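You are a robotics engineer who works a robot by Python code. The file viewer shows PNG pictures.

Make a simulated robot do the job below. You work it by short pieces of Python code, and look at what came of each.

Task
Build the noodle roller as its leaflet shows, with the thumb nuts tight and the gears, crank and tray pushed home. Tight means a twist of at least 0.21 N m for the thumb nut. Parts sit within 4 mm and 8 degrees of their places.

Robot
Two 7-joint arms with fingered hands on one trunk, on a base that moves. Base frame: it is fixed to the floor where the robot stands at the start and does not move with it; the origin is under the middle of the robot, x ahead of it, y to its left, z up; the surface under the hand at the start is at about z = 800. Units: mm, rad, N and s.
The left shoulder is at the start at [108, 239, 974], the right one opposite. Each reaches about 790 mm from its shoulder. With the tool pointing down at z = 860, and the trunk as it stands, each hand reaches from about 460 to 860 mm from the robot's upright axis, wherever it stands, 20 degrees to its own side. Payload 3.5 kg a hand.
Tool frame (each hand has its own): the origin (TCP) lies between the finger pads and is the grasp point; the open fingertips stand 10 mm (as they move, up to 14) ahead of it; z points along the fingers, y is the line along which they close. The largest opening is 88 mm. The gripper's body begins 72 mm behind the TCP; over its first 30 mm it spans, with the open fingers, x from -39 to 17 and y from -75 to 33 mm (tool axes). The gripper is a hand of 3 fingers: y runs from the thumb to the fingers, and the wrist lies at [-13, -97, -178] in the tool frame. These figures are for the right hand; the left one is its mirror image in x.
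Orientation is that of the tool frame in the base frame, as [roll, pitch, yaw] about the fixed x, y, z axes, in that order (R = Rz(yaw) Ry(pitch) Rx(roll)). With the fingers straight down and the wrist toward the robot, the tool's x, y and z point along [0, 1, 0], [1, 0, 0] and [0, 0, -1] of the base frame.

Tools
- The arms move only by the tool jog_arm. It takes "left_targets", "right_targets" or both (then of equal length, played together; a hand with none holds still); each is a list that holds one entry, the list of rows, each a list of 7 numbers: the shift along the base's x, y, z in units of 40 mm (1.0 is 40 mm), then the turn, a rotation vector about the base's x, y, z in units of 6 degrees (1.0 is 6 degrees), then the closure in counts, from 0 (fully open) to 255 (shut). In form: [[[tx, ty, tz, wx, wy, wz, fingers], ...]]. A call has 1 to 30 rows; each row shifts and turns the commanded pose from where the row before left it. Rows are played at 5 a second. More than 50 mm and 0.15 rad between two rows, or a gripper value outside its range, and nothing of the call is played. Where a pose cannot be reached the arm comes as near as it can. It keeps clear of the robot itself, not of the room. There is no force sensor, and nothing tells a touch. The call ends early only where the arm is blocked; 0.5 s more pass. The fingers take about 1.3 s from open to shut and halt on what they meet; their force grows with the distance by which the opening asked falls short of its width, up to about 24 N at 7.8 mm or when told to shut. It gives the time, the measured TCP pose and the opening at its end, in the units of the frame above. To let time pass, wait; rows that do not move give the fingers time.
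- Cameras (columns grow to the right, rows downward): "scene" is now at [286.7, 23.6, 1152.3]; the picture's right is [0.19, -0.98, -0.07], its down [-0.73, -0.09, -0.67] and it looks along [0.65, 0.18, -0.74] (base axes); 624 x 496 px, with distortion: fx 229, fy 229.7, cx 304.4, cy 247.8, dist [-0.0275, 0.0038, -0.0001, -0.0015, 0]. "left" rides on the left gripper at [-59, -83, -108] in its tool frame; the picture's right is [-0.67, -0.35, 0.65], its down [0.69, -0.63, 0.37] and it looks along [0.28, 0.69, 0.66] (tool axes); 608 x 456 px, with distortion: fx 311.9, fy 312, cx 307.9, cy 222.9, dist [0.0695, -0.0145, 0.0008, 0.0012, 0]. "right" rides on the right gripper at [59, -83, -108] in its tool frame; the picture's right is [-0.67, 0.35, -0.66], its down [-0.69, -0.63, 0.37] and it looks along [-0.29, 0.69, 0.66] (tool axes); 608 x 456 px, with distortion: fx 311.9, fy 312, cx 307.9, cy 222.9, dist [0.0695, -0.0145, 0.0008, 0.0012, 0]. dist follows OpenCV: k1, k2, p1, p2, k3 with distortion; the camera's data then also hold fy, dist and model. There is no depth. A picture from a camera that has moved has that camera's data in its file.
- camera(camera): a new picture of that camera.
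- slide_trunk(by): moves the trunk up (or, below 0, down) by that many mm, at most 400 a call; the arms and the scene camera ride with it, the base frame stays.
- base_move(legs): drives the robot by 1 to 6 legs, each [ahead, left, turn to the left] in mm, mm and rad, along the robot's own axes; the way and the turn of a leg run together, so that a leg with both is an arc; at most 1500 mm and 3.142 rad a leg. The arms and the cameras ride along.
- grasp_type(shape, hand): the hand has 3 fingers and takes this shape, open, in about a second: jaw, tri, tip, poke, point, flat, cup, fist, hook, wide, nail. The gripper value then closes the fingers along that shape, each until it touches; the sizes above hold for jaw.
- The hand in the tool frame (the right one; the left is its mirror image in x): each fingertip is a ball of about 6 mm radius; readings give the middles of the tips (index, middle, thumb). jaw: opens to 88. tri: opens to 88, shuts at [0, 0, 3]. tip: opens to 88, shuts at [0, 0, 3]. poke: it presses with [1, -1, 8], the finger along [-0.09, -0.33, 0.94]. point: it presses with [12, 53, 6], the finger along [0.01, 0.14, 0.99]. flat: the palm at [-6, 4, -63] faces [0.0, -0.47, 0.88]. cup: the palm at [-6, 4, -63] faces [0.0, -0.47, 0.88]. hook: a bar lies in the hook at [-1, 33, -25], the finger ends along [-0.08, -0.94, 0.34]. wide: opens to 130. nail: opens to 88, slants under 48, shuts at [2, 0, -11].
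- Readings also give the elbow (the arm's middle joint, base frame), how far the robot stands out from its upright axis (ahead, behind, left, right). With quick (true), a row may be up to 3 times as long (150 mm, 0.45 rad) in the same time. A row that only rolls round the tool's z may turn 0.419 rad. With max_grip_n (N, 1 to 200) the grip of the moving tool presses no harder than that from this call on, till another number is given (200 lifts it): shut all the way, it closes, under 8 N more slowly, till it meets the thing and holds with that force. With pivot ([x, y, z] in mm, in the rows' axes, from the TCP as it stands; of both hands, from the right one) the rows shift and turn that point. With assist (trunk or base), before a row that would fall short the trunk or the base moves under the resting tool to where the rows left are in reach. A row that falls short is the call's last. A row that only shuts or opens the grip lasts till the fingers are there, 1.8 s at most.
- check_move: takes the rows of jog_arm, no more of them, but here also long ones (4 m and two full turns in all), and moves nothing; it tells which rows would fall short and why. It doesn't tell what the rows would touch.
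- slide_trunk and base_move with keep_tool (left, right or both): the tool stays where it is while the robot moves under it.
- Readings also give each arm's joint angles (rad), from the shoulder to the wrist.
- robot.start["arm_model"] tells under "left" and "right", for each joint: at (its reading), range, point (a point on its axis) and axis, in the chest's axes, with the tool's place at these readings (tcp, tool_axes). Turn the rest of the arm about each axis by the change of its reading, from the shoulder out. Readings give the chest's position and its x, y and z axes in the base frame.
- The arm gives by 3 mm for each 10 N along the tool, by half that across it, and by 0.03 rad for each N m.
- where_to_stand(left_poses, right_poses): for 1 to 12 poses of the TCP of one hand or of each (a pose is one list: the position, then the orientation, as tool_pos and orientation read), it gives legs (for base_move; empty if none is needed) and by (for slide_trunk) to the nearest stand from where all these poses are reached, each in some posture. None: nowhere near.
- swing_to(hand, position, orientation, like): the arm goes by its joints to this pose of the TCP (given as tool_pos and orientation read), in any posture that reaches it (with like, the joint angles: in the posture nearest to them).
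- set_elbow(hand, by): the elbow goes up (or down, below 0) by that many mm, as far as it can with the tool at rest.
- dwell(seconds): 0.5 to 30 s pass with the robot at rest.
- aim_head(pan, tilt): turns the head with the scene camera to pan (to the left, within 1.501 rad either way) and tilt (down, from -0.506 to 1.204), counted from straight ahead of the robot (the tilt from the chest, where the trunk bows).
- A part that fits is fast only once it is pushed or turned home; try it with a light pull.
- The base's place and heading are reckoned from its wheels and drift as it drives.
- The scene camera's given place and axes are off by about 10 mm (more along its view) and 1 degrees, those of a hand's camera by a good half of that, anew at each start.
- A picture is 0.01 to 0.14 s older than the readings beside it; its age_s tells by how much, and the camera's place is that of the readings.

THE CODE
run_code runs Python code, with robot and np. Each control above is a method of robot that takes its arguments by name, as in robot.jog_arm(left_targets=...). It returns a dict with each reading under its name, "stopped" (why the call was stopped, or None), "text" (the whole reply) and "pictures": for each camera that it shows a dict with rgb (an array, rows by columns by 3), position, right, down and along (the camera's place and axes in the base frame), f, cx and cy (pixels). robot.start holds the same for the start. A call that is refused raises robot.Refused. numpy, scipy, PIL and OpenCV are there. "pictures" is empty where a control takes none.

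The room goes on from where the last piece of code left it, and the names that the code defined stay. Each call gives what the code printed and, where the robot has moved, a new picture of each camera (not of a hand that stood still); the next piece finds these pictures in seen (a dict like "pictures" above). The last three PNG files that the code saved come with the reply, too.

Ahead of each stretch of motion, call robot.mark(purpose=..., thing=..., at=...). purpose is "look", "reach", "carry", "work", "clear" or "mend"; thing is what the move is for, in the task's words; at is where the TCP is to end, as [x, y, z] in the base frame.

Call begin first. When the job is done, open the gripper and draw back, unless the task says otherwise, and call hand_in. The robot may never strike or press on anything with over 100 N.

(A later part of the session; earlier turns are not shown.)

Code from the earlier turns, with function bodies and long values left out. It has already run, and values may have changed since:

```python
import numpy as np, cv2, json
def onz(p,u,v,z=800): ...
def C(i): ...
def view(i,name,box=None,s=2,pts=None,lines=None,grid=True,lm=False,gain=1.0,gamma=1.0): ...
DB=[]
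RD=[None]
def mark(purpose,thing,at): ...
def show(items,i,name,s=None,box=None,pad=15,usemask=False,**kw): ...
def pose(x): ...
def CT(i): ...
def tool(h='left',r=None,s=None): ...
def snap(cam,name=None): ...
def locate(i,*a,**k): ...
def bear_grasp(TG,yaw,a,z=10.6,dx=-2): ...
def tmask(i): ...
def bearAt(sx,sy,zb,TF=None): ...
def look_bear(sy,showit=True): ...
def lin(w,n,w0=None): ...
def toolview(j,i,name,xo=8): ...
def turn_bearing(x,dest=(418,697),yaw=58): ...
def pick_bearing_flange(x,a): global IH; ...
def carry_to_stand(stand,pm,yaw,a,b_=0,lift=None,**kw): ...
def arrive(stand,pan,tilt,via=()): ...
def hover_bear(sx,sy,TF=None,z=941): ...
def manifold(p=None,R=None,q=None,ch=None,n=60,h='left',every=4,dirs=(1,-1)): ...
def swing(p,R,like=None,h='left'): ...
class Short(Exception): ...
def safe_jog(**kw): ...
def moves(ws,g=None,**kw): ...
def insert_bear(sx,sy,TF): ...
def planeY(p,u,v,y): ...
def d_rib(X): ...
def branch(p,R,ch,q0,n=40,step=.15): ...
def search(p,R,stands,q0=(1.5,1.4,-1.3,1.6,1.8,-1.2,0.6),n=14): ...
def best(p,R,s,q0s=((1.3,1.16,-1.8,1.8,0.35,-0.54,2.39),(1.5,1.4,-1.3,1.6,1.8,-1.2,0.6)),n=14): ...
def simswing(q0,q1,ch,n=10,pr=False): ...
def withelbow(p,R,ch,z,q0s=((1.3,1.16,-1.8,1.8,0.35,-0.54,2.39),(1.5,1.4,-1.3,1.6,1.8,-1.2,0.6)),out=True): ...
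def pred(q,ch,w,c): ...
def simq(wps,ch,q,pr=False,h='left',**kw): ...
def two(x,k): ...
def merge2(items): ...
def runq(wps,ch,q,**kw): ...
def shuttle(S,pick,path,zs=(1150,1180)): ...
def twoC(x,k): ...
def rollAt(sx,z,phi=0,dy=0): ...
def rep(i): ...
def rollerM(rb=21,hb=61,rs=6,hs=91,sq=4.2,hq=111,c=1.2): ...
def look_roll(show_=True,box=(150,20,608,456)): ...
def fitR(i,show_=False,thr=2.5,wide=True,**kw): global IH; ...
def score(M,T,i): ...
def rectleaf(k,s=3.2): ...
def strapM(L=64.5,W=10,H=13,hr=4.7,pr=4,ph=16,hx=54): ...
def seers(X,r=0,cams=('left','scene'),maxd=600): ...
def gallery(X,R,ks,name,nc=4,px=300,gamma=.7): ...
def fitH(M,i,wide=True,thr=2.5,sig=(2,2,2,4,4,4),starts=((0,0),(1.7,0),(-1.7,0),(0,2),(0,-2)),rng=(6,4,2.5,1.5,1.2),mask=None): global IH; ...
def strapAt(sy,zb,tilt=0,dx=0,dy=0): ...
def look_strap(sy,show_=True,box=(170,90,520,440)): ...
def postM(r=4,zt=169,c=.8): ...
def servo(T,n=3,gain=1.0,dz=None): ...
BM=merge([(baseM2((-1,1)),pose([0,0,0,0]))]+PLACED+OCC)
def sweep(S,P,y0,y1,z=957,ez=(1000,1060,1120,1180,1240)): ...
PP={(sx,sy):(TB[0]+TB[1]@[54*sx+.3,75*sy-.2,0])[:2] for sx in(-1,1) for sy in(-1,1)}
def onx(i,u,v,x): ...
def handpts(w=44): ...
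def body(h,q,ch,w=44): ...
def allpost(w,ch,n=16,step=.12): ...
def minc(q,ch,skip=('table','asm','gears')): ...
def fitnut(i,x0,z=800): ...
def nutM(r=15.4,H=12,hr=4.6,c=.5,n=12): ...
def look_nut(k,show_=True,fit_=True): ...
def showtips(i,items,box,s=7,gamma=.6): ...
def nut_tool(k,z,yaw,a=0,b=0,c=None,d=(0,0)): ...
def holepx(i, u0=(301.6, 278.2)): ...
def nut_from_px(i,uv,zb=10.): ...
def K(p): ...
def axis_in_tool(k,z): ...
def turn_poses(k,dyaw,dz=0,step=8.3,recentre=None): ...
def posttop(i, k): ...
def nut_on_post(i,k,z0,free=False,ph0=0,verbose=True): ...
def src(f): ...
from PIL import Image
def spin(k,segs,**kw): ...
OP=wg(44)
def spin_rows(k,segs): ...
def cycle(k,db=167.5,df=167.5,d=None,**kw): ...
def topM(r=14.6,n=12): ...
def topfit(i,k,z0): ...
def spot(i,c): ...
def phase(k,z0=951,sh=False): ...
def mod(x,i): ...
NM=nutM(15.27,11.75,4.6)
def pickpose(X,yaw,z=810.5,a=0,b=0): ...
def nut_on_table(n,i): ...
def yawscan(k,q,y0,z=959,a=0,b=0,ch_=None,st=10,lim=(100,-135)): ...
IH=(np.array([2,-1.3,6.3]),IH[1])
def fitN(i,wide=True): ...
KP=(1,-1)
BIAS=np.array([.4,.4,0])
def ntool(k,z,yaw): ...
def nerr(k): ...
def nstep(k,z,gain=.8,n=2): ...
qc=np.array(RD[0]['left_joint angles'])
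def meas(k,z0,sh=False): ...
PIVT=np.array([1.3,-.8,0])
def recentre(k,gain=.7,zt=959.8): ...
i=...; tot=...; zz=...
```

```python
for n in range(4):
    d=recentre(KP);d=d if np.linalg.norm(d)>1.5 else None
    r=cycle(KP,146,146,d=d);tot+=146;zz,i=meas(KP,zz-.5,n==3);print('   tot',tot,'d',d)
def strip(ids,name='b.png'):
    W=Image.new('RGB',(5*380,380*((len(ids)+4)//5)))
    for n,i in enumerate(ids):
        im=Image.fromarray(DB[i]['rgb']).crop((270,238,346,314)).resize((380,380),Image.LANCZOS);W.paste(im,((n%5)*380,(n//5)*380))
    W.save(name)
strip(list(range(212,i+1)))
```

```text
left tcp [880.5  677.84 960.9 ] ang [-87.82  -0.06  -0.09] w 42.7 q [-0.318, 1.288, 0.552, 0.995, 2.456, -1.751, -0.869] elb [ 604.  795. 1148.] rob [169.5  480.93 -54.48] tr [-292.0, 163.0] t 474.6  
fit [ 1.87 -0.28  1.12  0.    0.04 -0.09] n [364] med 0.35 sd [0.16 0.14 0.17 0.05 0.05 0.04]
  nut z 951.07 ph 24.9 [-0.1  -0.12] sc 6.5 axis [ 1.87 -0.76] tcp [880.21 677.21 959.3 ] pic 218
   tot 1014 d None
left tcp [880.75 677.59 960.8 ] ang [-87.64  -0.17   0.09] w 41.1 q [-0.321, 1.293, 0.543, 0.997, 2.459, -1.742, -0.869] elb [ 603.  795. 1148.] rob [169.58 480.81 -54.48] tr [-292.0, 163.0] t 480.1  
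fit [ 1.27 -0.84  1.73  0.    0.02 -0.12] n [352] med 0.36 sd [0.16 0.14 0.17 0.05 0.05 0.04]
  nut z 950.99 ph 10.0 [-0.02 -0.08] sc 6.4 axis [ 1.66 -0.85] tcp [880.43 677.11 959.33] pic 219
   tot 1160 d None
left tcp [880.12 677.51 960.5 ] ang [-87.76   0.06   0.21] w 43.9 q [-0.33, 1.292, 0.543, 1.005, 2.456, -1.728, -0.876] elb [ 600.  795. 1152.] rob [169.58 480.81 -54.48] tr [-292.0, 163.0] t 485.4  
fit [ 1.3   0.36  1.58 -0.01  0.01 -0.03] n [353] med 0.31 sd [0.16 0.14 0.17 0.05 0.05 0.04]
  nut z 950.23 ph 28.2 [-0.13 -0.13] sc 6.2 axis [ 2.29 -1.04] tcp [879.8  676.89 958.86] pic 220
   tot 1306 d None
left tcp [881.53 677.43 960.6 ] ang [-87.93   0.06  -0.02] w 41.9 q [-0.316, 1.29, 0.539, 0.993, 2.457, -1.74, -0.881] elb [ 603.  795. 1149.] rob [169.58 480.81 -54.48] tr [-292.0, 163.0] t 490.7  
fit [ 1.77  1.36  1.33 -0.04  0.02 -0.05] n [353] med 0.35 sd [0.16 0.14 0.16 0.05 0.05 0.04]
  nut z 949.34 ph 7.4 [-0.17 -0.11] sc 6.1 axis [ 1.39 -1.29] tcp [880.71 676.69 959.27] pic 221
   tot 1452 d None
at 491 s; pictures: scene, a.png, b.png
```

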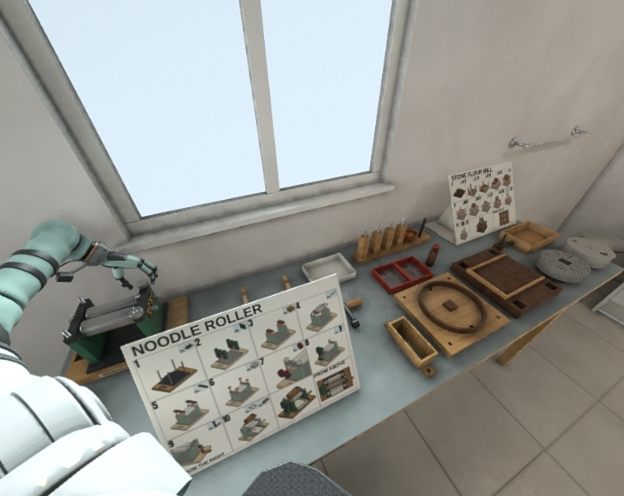

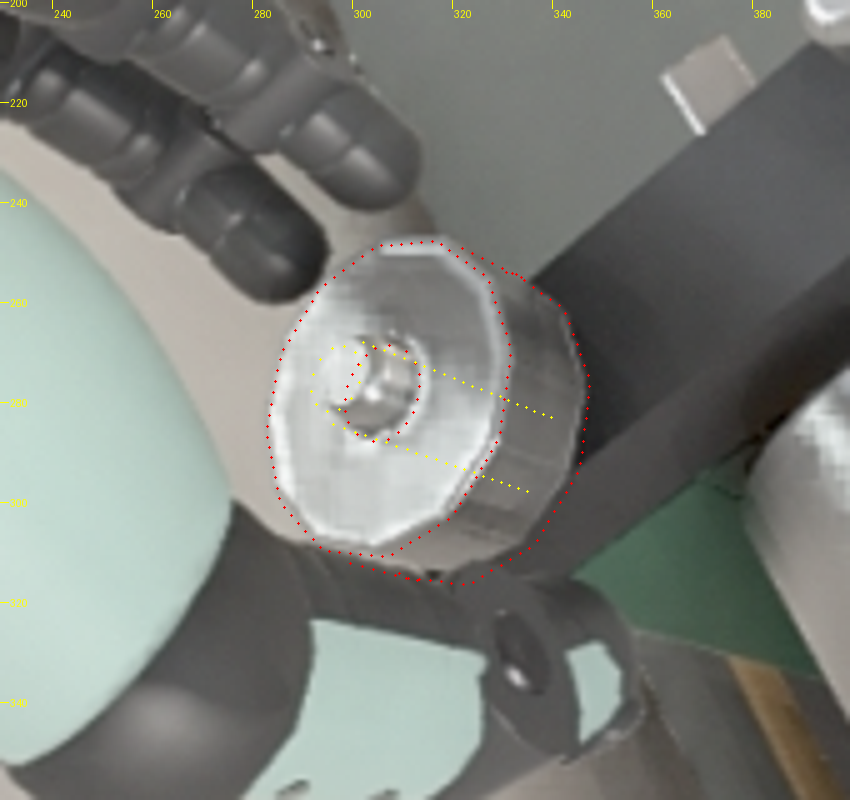

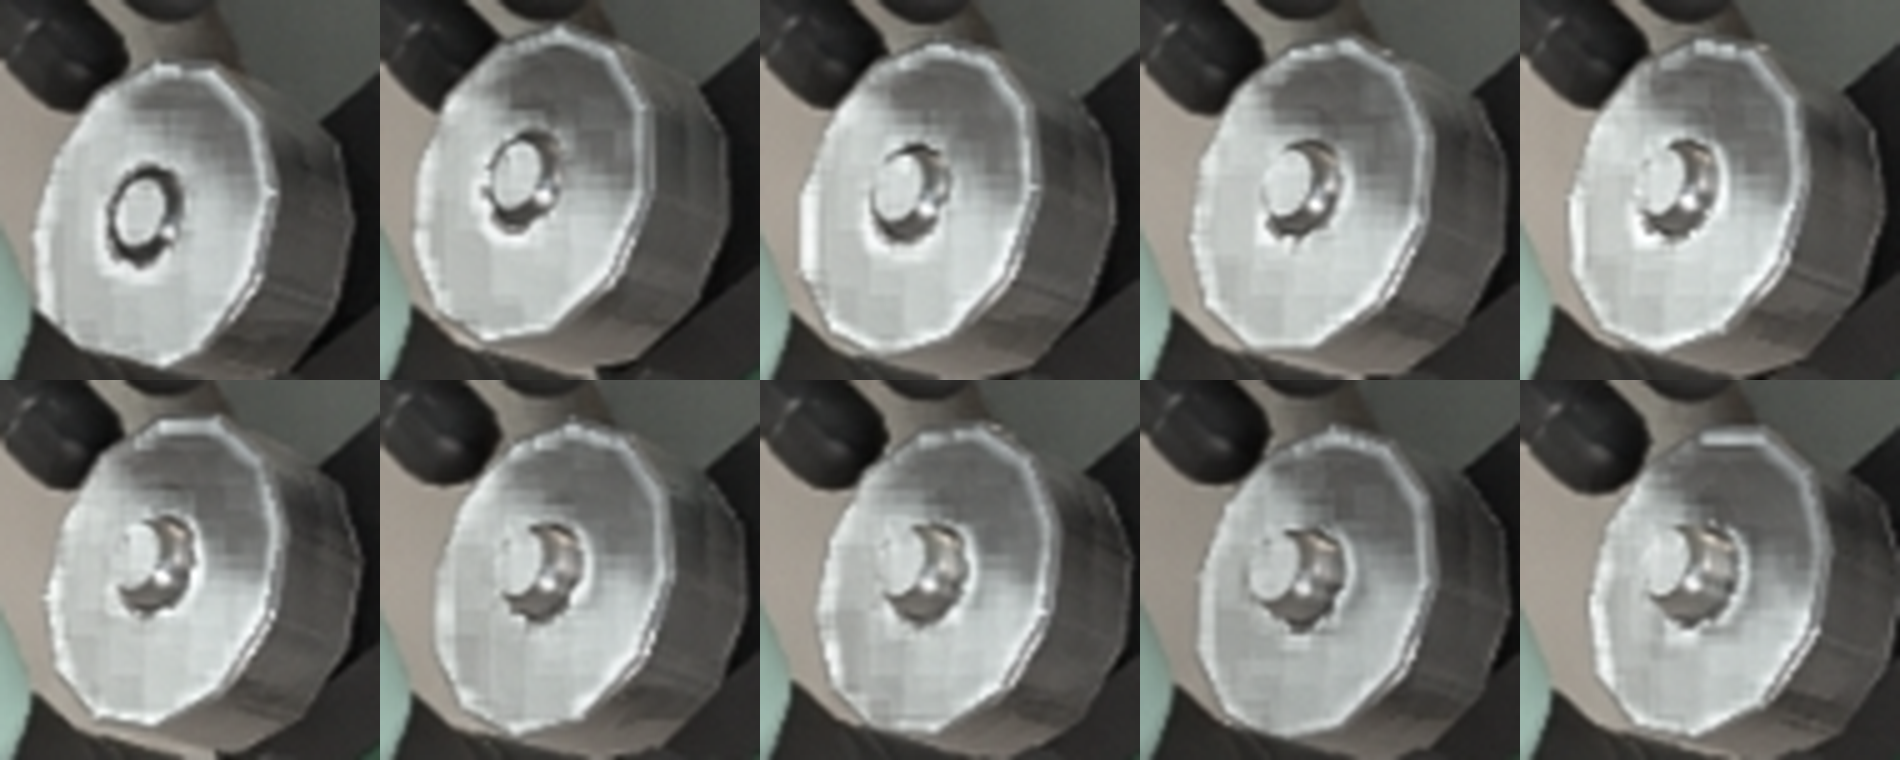

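```python
r=spin(KP,[(140,OP,6)]);i=phase(KP,950.5)
def finish(k,F=18,step=24,nmax=6,lim=3.6):
    r=spin(k,[(0,255,1)],max_grip_n=F);t0=np.array(RD[0]['left_fingertips']);p0=np.array(RD[0]['left_tool_pos']);print(t0.tolist());phase(k,950.5)
    for n in range(nmax):
        r=spin(k,[(-step,255,3)]);t=np.array(RD[0]['left_fingertips']);df=t[:2,0].mean()-t0[:2,0].mean()-(t[2,0]-t0[2,0]);i=phase(k,950.5);print('   twist of the tips %.1f'%df,t.tolist())
        if df>lim: return True
    return False
d=recentre(KP);print(d)
if np.linalg.norm(d[:2])>1.6: r=spin(KP,[(0,OP,2,d*.7)]);phase(KP,950.5)
ok=finish(KP,nmax=5);print(ok)
```

```text
left tcp [883.49 677.02 961.  ] ang [52.27 -0.06  0.21] w 42.0 q [-0.623, 1.613, 0.323, 1.634, 1.518, -1.677, 2.435] elb [ 613.  790. 1236.] rob [169.58 480.81 -54.48] tr [-292.0, 163.0] t 492.5  
fit [ 0.52 -1.02  2.68  0.09  0.08  0.04] n [633] med 0.22 sd [0.11 0.14 0.09 0.03 0.03 0.03]
  pic 222 sc 7.5 ph 2.7 [-0.13  0.24  2.72 15.23 12.07] axis [ 1.6  -0.81  3.  ] yaw 52.4 d [ 0.52 -1.02  2.68]
[-0.17  0.12 -0.84]
left tcp [883.51 676.61 960.9 ] ang [52.21 -0.11  0.03] w 23.7 q [-0.623, 1.613, 0.321, 1.634, 1.518, -1.676, 2.435] elb [ 613.  790. 1236.] rob [169.58 480.81 -54.48] tr [-292.0, 163.0] t 493.8  
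[[-5.0, 15.8, 3.0], [9.8, 15.8, 2.5], [-0.2, -18.9, 2.1]]
fit [ 0.18 -0.9   3.11  0.1   0.08  0.07] n [654] med 0.25 sd [0.1  0.13 0.09 0.04 0.03 0.03]
  pic 223 sc 7.6 ph 4.5 [-0.18  0.11  4.53 15.25 12.09] axis [ 1.42 -0.92  2.93] yaw 52.2 d [ 0.18 -0.9   3.11]
left tcp [884.98 676.81 960.2 ] ang [28.04 -0.06 -0.03] w 20.1 q [-0.738, 1.417, 0.543, 1.731, 1.271, -1.47, 1.923] elb [ 581.  827. 1204.] rob [169.58 480.81 -54.48] tr [-292.0, 163.0] t 494.9  
fit [-0.55  0.22  0.87 -0.01  0.07 -0.07] n [721] med 0.21 sd [0.08 0.13 0.08 0.04 0.02 0.03]
  pic 224 sc 7.1 ph 13.2 [-0.01  0.08 13.2  15.23 11.98] axis [ 1.08 -0.93  3.01] yaw 28.0 d [-0.55  0.22  0.87]
   twist of the tips 2.5 [[-5.0, 15.8, 3.0], [10.0, 15.1, 2.6], [-2.6, -19.6, 2.0]]
left tcp [882.87 675.51 961.8 ] ang [ 4.14  0.23 -0.03] w 19.8 q [-0.792, 1.295, 0.654, 1.731, 1.239, -1.182, 1.314] elb [ 556.  846. 1186.] rob [169.58 480.81 -54.48] tr [-292.0, 163.0] t 495.8  
fit [ 0.02  0.85  1.06  0.   -0.05 -0.05] n [824] med 0.20 sd [0.08 0.11 0.07 0.03 0.03 0.03]
  pic 225 sc 5.8 ph 20.8 [-0.28 -0.04 20.82 15.14 11.99] axis [ 1.17 -0.89  2.86] yaw 4.2 d [0.02 0.85 1.06]
   twist of the tips 0.7 [[-5.0, 15.8, 3.0], [10.0, 15.1, 2.6], [-0.8, -19.0, 2.7]]
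left tcp [883.04 674.36 962.2 ] ang [-19.75   0.17   0.02] w 19.7 q [-0.81, 1.248, 0.7, 1.637, 1.497, -0.953, 0.586] elb [ 543.  850. 1180.] rob [169.58 480.81 -54.48] tr [-292.0, 163.0] t 496.7  
fit [ 0.88  1.29  0.52  0.13  0.1  -0.04] n [803] med 0.23 sd [0.11 0.12 0.14 0.04 0.04 0.03]
  pic 226 sc 5.3 ph 29.1 [-0.09  0.09 -0.94 14.96 12.11] axis [ 1.46 -0.66  3.01] yaw -19.8 d [0.88 1.29 0.52]
   twist of the tips 0.7 [[-5.0, 15.8, 3.0], [10.0, 15.1, 2.6], [-0.8, -19.0, 2.7]]
left tcp [880.88 676.74 960.  ] ang [-43.93   0.34  -0.15] w 19.7 q [-0.691, 1.204, 0.716, 1.47, 1.92, -1.075, -0.14] elb [ 546.  845. 1161.] rob [169.58 480.81 -54.48] tr [-292.0, 163.0] t 497.6  
fit [ 0.11  1.77 -0.57  0.2  -0.03 -0.02] n [699] med 0.38 sd [0.14 0.1  0.16 0.03 0.05 0.03]
  pic 227 sc 6.8 ph 2.5 [ 0.54  0.08  2.55 15.28 11.84] axis [ 1.37 -0.56  3.22] yaw -44.1 d [ 0.11  1.77 -0.57]
   twist of the tips -0.5 [[-5.0, 15.8, 3.0], [9.4, 15.6, 3.3], [0.1, -17.5, 1.9]]
left tcp [879.72 676.57 962.4 ] ang [-67.93   0.17  -0.21] w 19.8 q [-0.51, 1.216, 0.682, 1.243, 2.239, -1.421, -0.602] elb [ 574.  823. 1143.] rob [169.58 480.81 -54.48] tr [-292.0, 163.0] t 502.3  
fit [ 1.95  0.69 -0.62  0.13  0.02  0.07] n [397] med 0.18 sd [0.16 0.12 0.21 0.04 0.05 0.04]
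  pic 228 sc 8.1 ph 5.4 [-0.37  0.18  5.37 15.01 12.  ] axis [ 2.38 -0.03  3.07] yaw -68.1 d [ 1.95  0.69 -0.62]
   twist of the tips -1.0 [[-5.0, 15.8, 3.0], [9.4, 15.6, 3.3], [0.6, -18.4, 2.0]]
False
at 502 s; pictures: scene, left
```

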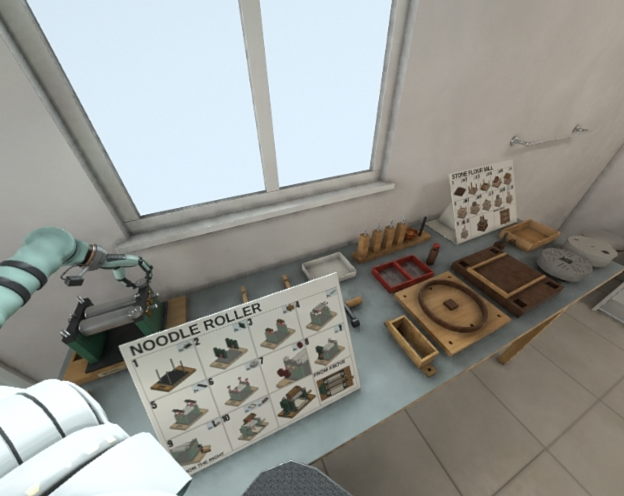

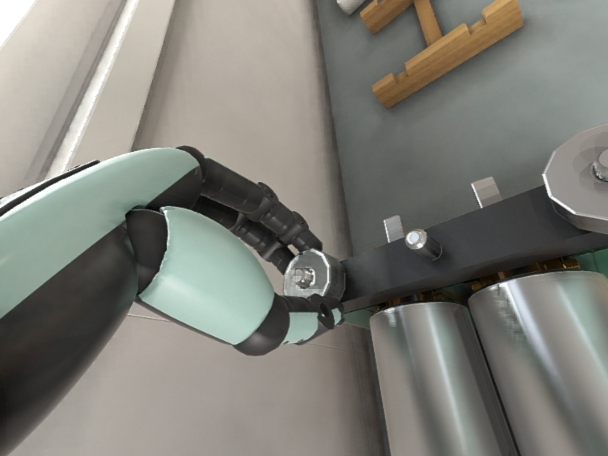

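```python
t0=np.array([[-5.0, 15.8, 3.0], [9.8, 15.8, 2.5], [-0.2, -18.9, 2.1]])
def twist():
    t=np.array(RD[0]['left_fingertips']);return t[:2,0].mean()-t0[:2,0].mean()-(t[2,0]-t0[2,0])
r=spin(KP,[(-20,255,2)]);print(twist());i=phase(KP,950.3)
if twist()<3:
    r=spin(KP,[(0,OP,1),(140,OP,6)]);i=snap('left');locate(i,BM,rng=(5,3,2,1.5,1.5));r1=nut_on_post(i,KP,950);print(i,r1[0],r1[1],axis_in_tool(KP,958))
    r1=nut_on_post(222,KP,950);print(222,r1[0],r1[1]);r1=nut_on_post(199,(-1,-1),950);print(199,r1[0],r1[1])
    strip([199,222,i])
```

```text
left tcp [880.65 677.61 962.1 ] ang [-87.87   0.06   0.15] w 19.8 q [-0.312, 1.281, 0.567, 1.002, 2.44, -1.761, -0.859] elb [ 602.  790. 1146.] rob [169.48 480.83 -54.48] tr [-292.0, 163.0] t 503.2  
-1.0000000000000002
fit [ 1.9   0.9   1.65 -0.05  0.01 -0.07] n [355] med 0.34 sd [0.15 0.15 0.16 0.05 0.05 0.04]
  pic 229 sc 6.5 ph 18.8 [-0.98  0.16 18.82 14.88 11.95] axis [ 2.16 -0.96  1.91] yaw -87.7 d [1.9  0.9  1.65]
left tcp [881.88 677.15 961.3 ] ang [52.39  0.11  0.15] w 43.6 q [-0.616, 1.625, 0.297, 1.63, 1.522, -1.662, 2.436] elb [ 614.  789. 1243.] rob [169.58 480.81 -54.48] tr [-292.0, 163.0] t 506.3  
fit [-0.11 -0.31  1.07  0.11  0.08 -0.02] n [629] med 0.26 sd [0.11 0.14 0.1  0.04 0.03 0.03]
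230 7.874916076660156 [950.81  18.6   -0.09  -0.04] [ 0.11 -0.6   2.92]
222 7.4461822509765625 [951.03   2.25  -0.11  -0.01]
199 7.041134834289551 [950.43   4.17   0.04  -0.07]
at 506 s; pictures: scene, left, b.png
```

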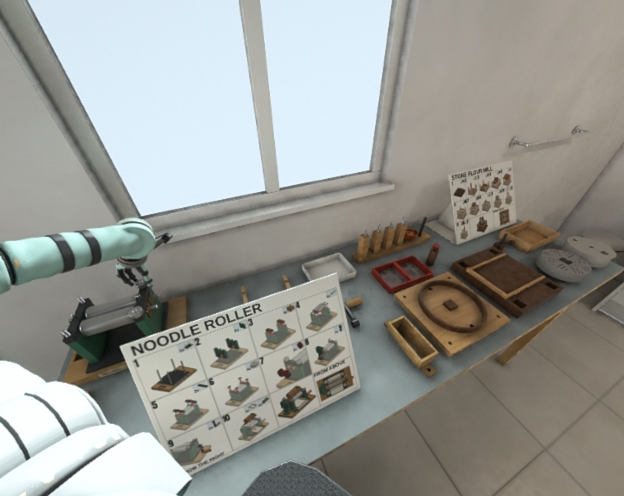

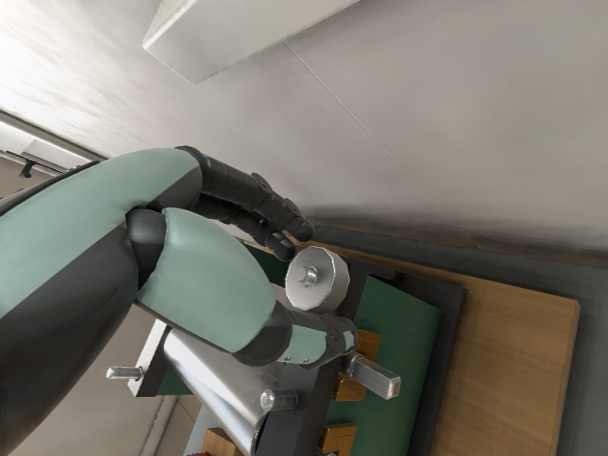

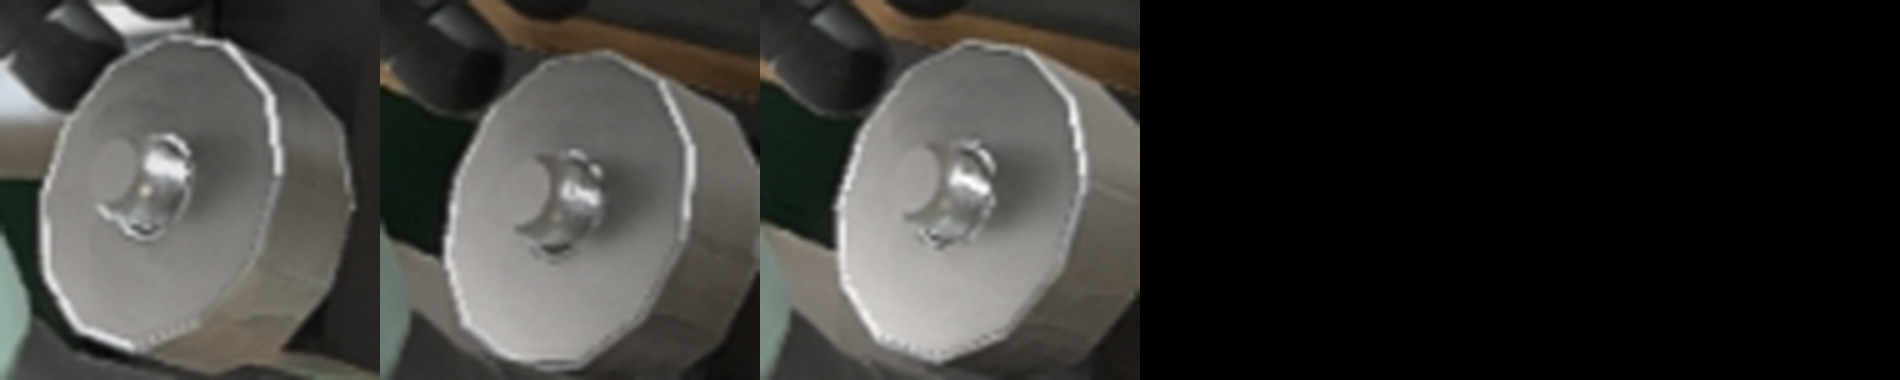

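```python
ok=finish(KP,nmax=5);print(ok)
```

```text
left tcp [883.2  677.08 960.9 ] ang [52.16  0.17  0.21] w 18.7 q [-0.625, 1.623, 0.309, 1.634, 1.52, -1.665, 2.438] elb [ 611.  790. 1240.] rob [169.58 480.81 -54.48] tr [-292.0, 163.0] t 508.6  
[[-5.7, 15.6, 4.1], [9.6, 14.6, 4.3], [0.0, -18.8, 3.7]]
fit [-0.08 -0.09  0.77  0.11  0.09 -0.01] n [638] med 0.26 sd [0.1  0.14 0.1  0.04 0.03 0.03]
  pic 231 sc 7.7 ph 18.1 [-0.1   0.01 18.1  15.26 11.89] axis [ 0.82 -0.83  3.29] yaw 52.2 d [-0.08 -0.09  0.77]
left tcp [882.83 677.26 960.9 ] ang [28.49  0.17 -0.03] w 18.5 q [-0.744, 1.429, 0.529, 1.726, 1.274, -1.463, 1.937] elb [ 583.  823. 1209.] rob [169.58 480.81 -54.48] tr [-292.0, 163.0] t 509.7  
fit [-1.1   0.65  1.74  0.09  0.17 -0.11] n [717] med 0.23 sd [0.08 0.13 0.09 0.04 0.02 0.03]
  pic 232 sc 7.3 ph 27.7 [-0.2   0.   27.73 15.24 12.  ] axis [ 0.01 -1.03  3.33] yaw 28.4 d [-1.1   0.65  1.74]
   twist of the tips 1.7 [[-6.0, 15.0, 3.7], [8.8, 15.0, 3.4], [-2.2, -18.8, 3.6]]
left tcp [882.82 676.75 961.1 ] ang [4.2  0.06 0.15] w 18.2 q [-0.803, 1.3, 0.649, 1.73, 1.239, -1.168, 1.318] elb [ 557.  848. 1190.] rob [169.58 480.81 -54.48] tr [-292.0, 163.0] t 510.8  
fit [-0.24  0.1   1.14  0.07  0.09  0.04] n [807] med 0.19 sd [0.08 0.12 0.08 0.04 0.03 0.03]
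  pic 233 sc 6.4 ph 6.2 [-0.67 -0.1   6.15 15.06 12.03] axis [ 0.01 -0.93  2.95] yaw 4.2 d [-0.24  0.1   1.14]
   twist of the tips 1.7 [[-6.0, 15.0, 3.7], [8.8, 15.0, 3.4], [-2.2, -18.8, 3.6]]
left tcp [882.69 677.08 961.4 ] ang [-19.46   0.4    0.03] w 18.1 q [-0.834, 1.26, 0.702, 1.642, 1.494, -0.934, 0.599] elb [ 543.  853. 1188.] rob [169.58 480.81 -54.48] tr [-292.0, 163.0] t 511.8  
fit [-0.76  1.43 -0.16  0.16  0.18 -0.06] n [779] med 0.23 sd [0.11 0.12 0.13 0.03 0.04 0.03]
  pic 234 sc 5.2 ph 18.4 [-0.77  0.35 18.43 15.   12.  ] axis [-0.47 -0.06  3.6 ] yaw -19.5 d [-0.76  1.43 -0.16]
   twist of the tips -1.9 [[-6.4, 15.6, 4.4], [8.8, 15.0, 3.4], [1.2, -19.0, 2.2]]
left tcp [882.77 677.48 961.2 ] ang [-43.41   0.23   0.02] w 17.7 q [-0.709, 1.216, 0.712, 1.47, 1.923, -1.058, -0.134] elb [ 549.  846. 1162.] rob [169.58 480.81 -54.48] tr [-292.0, 163.0] t 512.7  
fit [ 1.16  2.13  1.28  0.3   0.03 -0.12] n [665] med 0.32 sd [0.13 0.1  0.17 0.03 0.05 0.03]
  pic 235 sc 6.6 ph 9.6 [-1.24 -0.07  9.57 14.94 11.72] axis [-1.13 -0.61  1.45] yaw -43.6 d [1.16 2.13 1.28]
   twist of the tips 1.2 [[-6.0, 17.2, 4.1], [10.2, 13.0, 4.2], [-1.1, -17.9, 1.8]]
left tcp [884.35 676.74 960.8 ] ang [-67.48   0.06  -0.38] w 17.6 q [-0.515, 1.227, 0.675, 1.236, 2.248, -1.408, -0.602] elb [ 571.  824. 1144.] rob [169.6  480.91 -54.48] tr [-292.0, 163.0] t 513.7  
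fit [ 1.38  0.8  -1.41  0.18  0.    0.09] n [426] med 0.19 sd [0.16 0.11 0.22 0.04 0.05 0.04]
  pic 236 sc 7.7 ph 29.0 [-0.68  0.37 28.96 14.94 11.93] axis [-1.47 -0.62  2.44] yaw -67.5 d [ 1.38  0.8  -1.41]
   twist of the tips -2.4 [[-4.6, 16.4, 4.2], [9.7, 12.6, 3.9], [3.0, -18.0, 2.0]]
False
at 514 s; pictures: scene, left
```

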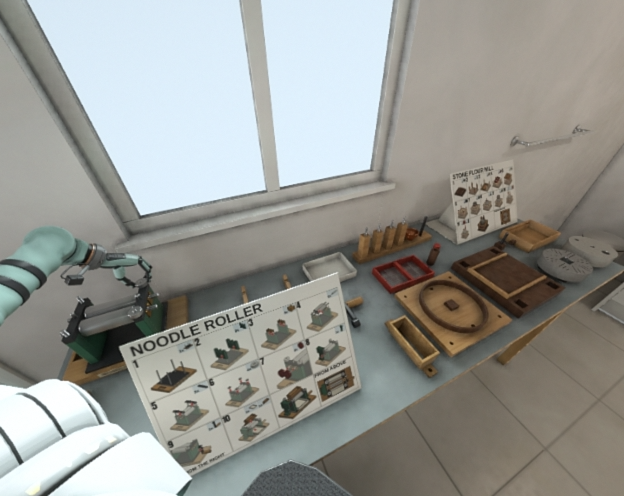

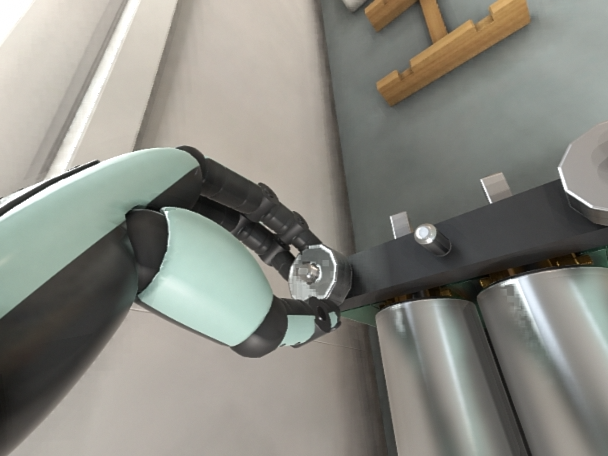

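```python
r=spin(KP,[(-20,255,3)]);i=phase(KP,950.2);print(RD[0]['left_fingertips'])
r=spin(KP,[(0,OP,1)]);i=phase(KP,950.2);strip([231,232,233,234,235,236,i-1,i])
```

```text
left tcp [882.66 675.46 961.  ] ang [-87.42  -0.11  -0.21] w 18.7 q [-0.321, 1.285, 0.565, 1.004, 2.449, -1.751, -0.859] elb [ 601.  796. 1149.] rob [169.48 480.83 -54.48] tr [-292.0, 163.0] t 514.6  
fit [ 1.73  1.5   1.54 -0.05 -0.   -0.02] n [321] med 0.35 sd [0.18 0.15 0.24 0.05 0.05 0.04]
  pic 237 sc 6.3 ph 29.1 [ 0.37 -0.14 29.07 14.74 11.89] axis [-1.53 -2.15  0.92] yaw -87.5 d [1.73 1.5  1.54]
[[-5.3, 15.5, 4.1], [9.8, 14.0, 4.0], [1.0, -19.5, 1.5]]
left tcp [879.12 676.6  962.3 ] ang [-87.99  -0.23   0.15] w 43.7 q [-0.319, 1.286, 0.562, 1.002, 2.452, -1.759, -0.859] elb [ 601.  796. 1149.] rob [169.48 480.83 -54.48] tr [-292.0, 163.0] t 516.0  
fit [ 1.75  0.08  1.23 -0.01 -0.02 -0.06] n [359] med 0.36 sd [0.14 0.14 0.17 0.05 0.04 0.04]
  pic 238 sc 7.1 ph 28.8 [-1.29  0.14 28.82 14.67 11.82] axis [ 3.08 -0.81  1.7 ] yaw -87.9 d [1.75 0.08 1.23]
at 516 s; pictures: scene, left, b.png
```

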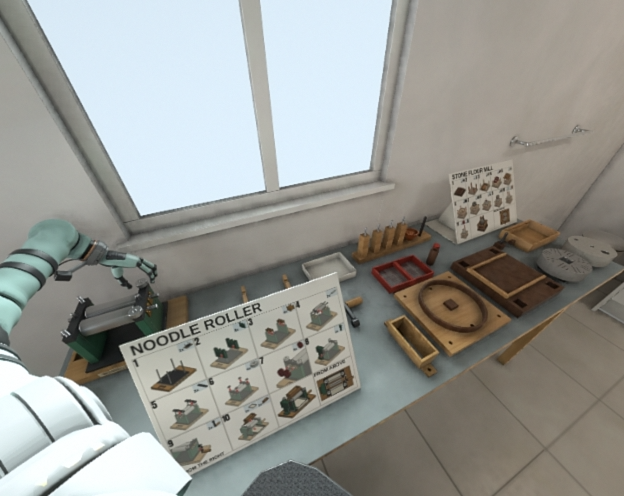

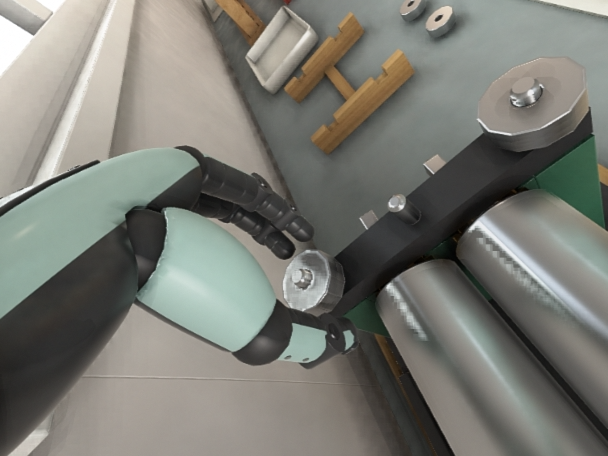

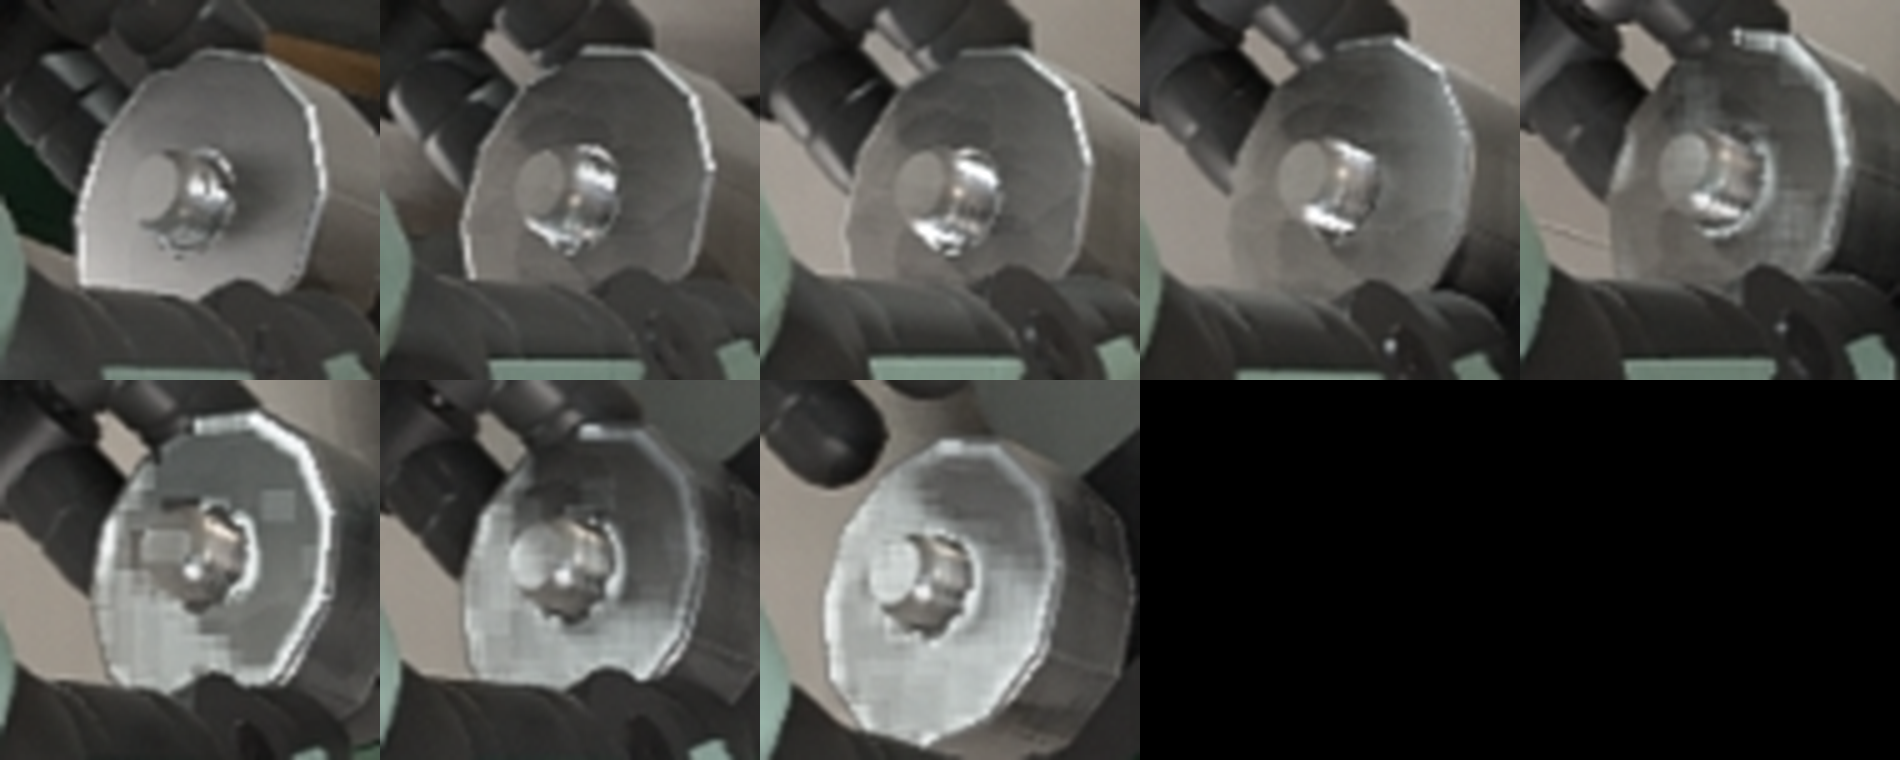

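```python
r=spin(KP,[(8,OP,1,(0,0,-1.5)),(71,OP,3)]);i=phase(KP,950.2)
d=recentre(KP);print(d)
if np.linalg.norm(d[:2])>1.3: d[2]=0;r=spin(KP,[(0,OP,2,d*.6)]);phase(KP,950.2)
r=spin(KP,[(0,255,1)],max_grip_n=200);phase(KP,950.2);print(RD[0]['left_fingertips'])
for n in range(2):
    r=spin(KP,[(-24,255,3)]);i=phase(KP,950.2);print(RD[0]['left_fingertips'])
```

```text
left tcp [881.53 674.46 958.9 ] ang [-8.86 -0.17  0.09] w 44.6 q [-0.806, 1.25, 0.695, 1.695, 1.349, -1.04, 0.927] elb [ 542.  853. 1178.] rob [169.58 480.81 -54.48] tr [-292.0, 163.0] t 517.9  
fit [-1.39  1.69  0.82 -0.05 -0.12 -0.04] n [673] med 0.22 sd [0.1  0.15 0.17 0.04 0.03 0.03]
  pic 239 sc 4.9 ph 21.6 [ 0.59  0.22 21.59 15.16 11.72] axis [ 1.79 -0.11  1.58] yaw -8.8 d [-1.39  1.69  0.82]
[0.53 0.27 0.15]
left tcp [881.69 674.74 958.9 ] ang [-8.92 -0.17  0.09] w 20.0 q [-0.808, 1.248, 0.696, 1.693, 1.351, -1.038, 0.92] elb [ 543.  852. 1181.] rob [169.58 480.81 -54.48] tr [-288.0, 167.0] t 519.9  
fit [-1.38  1.47  0.82 -0.04 -0.1  -0.04] n [659] med 0.21 sd [0.1  0.16 0.18 0.04 0.03 0.03]
  pic 240 sc 5.0 ph 19.3 [ 1.05 -0.36 19.33 15.19 12.  ] axis [ 1.63 -0.42  1.49] yaw -8.9 d [-1.38  1.47  0.82]
[[-7.3, 16.2, 4.4], [8.3, 16.4, 3.0], [0.2, -17.6, 1.7]]
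left tcp [882.35 675.93 959.4 ] ang [-32.7    0.11   0.21] w 20.0 q [-0.754, 1.215, 0.721, 1.553, 1.733, -0.993, 0.168] elb [ 543.  851. 1167.] rob [169.6  480.91 -54.48] tr [-288.0, 167.0] t 521.2  
fit [-0.35  0.45 -0.4   0.17  0.09 -0.03] n [540] med 0.23 sd [0.13 0.11 0.14 0.03 0.05 0.03]
  pic 241 sc 6.0 ph 2.2 [-0.45  0.53  2.18 15.17 11.91] axis [0.21 0.26 1.24] yaw -32.8 d [-0.35  0.45 -0.4 ]
[[1.1, 17.0, 2.7], [10.0, 14.4, 2.5], [-5.7, -17.2, 2.2]]
left tcp [876.18 671.28 960.4 ] ang [-56.7   -0.11   0.09] w 18.8 q [-0.592, 1.194, 0.712, 1.365, 2.098, -1.26, -0.398] elb [ 559.  832. 1143.] rob [169.36 480.75 -54.48] tr [-288.0, 167.0] t 522.3  
fit [ 0.83  1.45 -0.93  0.13 -0.02  0.02] n [452] med 0.18 sd [0.15 0.12 0.19 0.04 0.05 0.04]
  pic 242 sc 8.1 ph 0.3 [ 0.07 -0.21  0.35 15.08 11.91] axis [ 7.51 -1.13  1.71] yaw -56.9 d [ 0.83  1.45 -0.93]
[[-4.3, 12.1, 1.9], [8.5, 16.0, 2.5], [-4.1, -14.6, 1.9]]
at 522 s; pictures: scene, left
```

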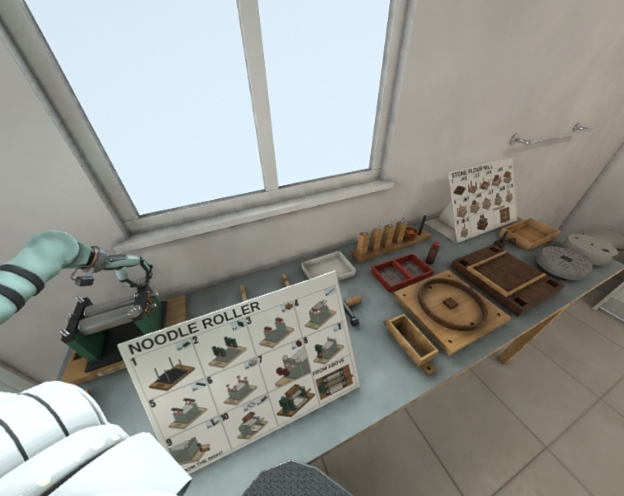

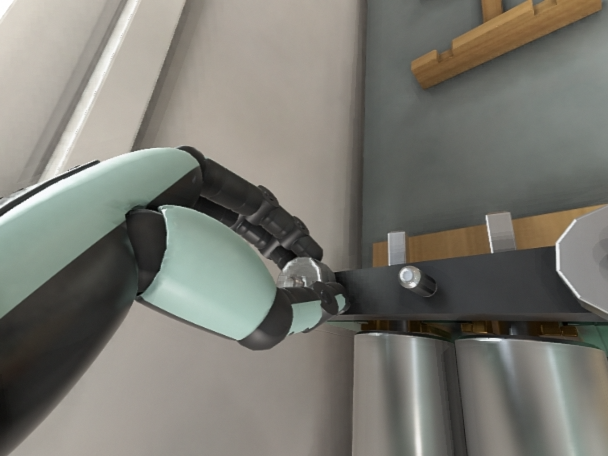

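```python
r=spin(KP,[(0,OP,1)]);i=phase(KP,950.2);strip([238,239,240,241,242,i])
s,x,c,M_=topfit(239,KP,950.2);show([M_],239,'a.png',box=(260,225,360,325),s=8,gamma=.6)
for j in (238,239,i):
    DB[j]['mask']=tmask(j);print(j,[round(float(score(NM,pose([*PP[KP],950.3,ph]),j)),1) for ph in range(0,30,3)]);DB[j].pop('mask')
```

```text
left tcp [880.   676.93 960.3 ] ang [-56.88  -0.     0.15] w 44.5 q [-0.588, 1.201, 0.714, 1.349, 2.103, -1.269, -0.405] elb [ 559.  834. 1143.] rob [169.6  480.91 -54.48] tr [-288.0, 167.0] t 523.8  
fit [ 0.83  0.8  -0.61  0.04 -0.   -0.05] n [340] med 0.23 sd [0.18 0.13 0.21 0.04 0.05 0.04]
  pic 243 sc 7.1 ph 2.2 [-0.31 -0.68  2.23 14.86 11.9 ] axis [ 1.75 -0.23  1.88] yaw -57.0 d [ 0.83  0.8  -0.61]
238 [4.6, 4.6, 4.6, 4.7, 4.6, 4.8, 4.7, 4.6, 4.7, 4.7]
239 [4.7, 4.6, 4.7, 4.7, 4.7, 4.7, 4.7, 4.7, 4.7, 4.7]
243 [6.4, 6.5, 6.3, 6.3, 6.3, 6.1, 6.1, 6.2, 6.2, 6.3]
at 524 s; pictures: scene, left, b.png, a.png
```

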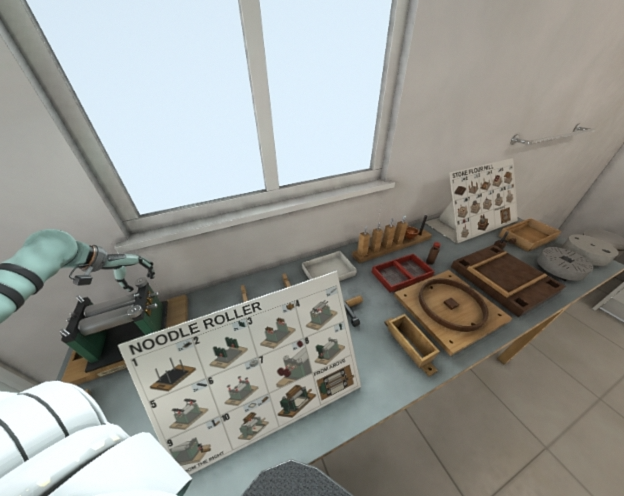

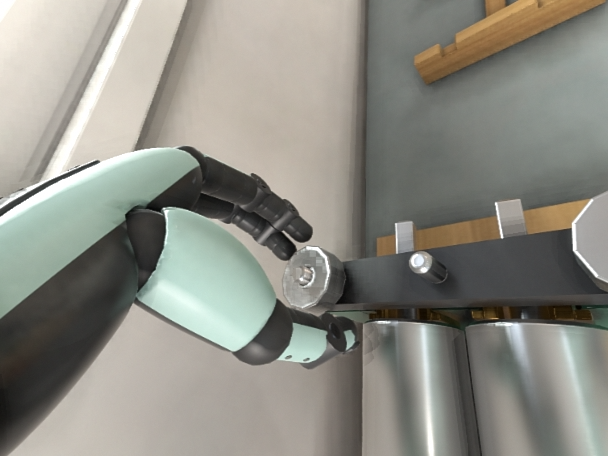

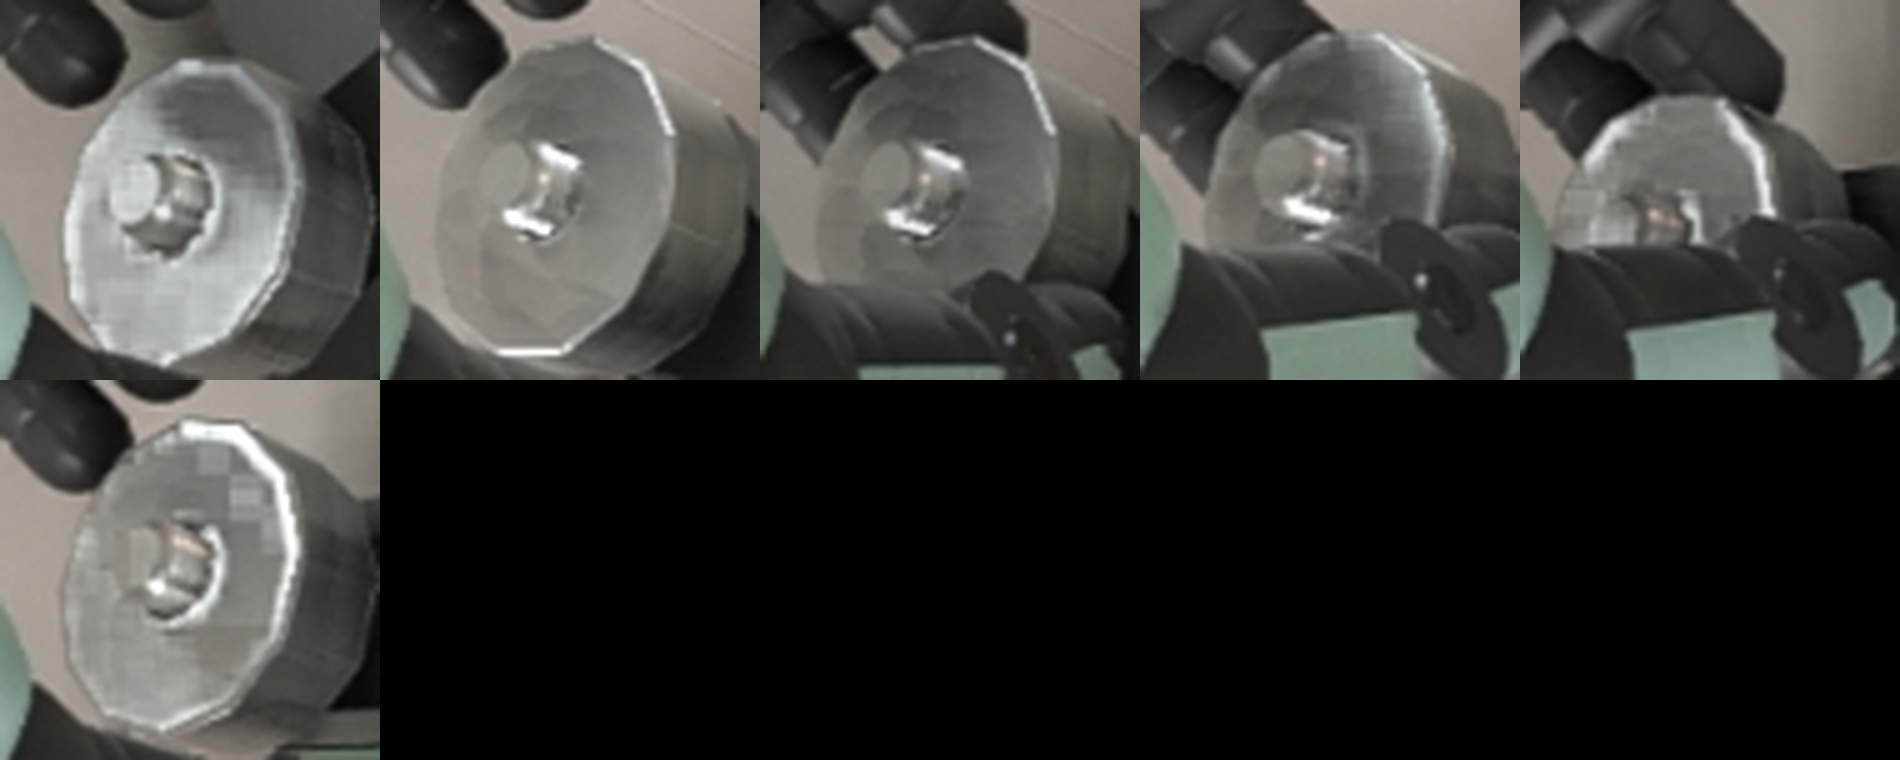

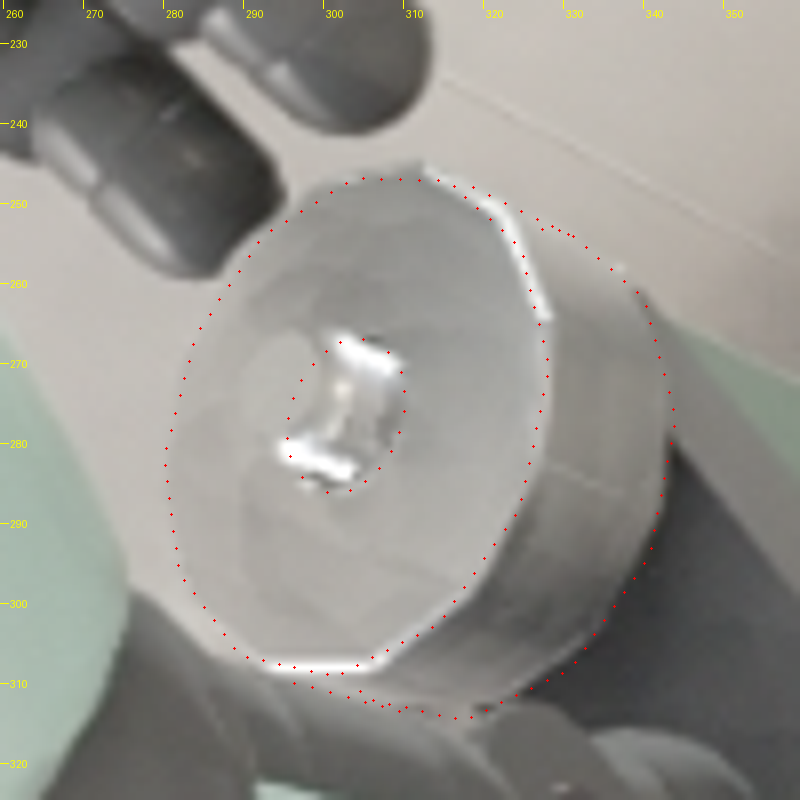

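```python
def vphase(i,k,pts,z=962.):
    P=np.array([onz(C(i),u,v,z)[:2] for u,v in pts])
    from scipy.optimize import least_squares
    c=least_squares(lambda c:np.r_[np.linalg.norm(P-c,axis=1)-14.9,.05*(c-PP[k])],PP[k]).x
    a=np.degrees(np.arctan2(*(P-c).T[::-1]))%30;print(i,a,c-PP[k])
vphase(239,KP,[(312.5,245.8),(322,251),(327.7,264.5),(306,308),(292,308),(326.5,282)])
cr=lambda n,pts:[(270+(x-380*(n%5))/5,238+(y-380*(n//5))/5) for x,y in pts]
vphase(238,KP,cr(0,[(183,63),(240,72),(283,115),(297,185),(280,268),(72,280)]))
vphase(243,KP,cr(5,[(185,428),(240,432),(280,478),(295,550),(278,635),(225,695),(165,728),(105,715)]))
```

```text
239 [28.94  1.88  1.64  2.6  29.76  1.62] [0.86 0.26]
238 [29.19 29.37  0.46  3.1   4.23 21.81] [-0.74  1.1 ]
243 [25.57 26.63 27.84  0.05  2.14  4.6   6.22  5.01] [ 0.72 -0.64]
at 524 s; pictures: none, as the robot has not moved
```

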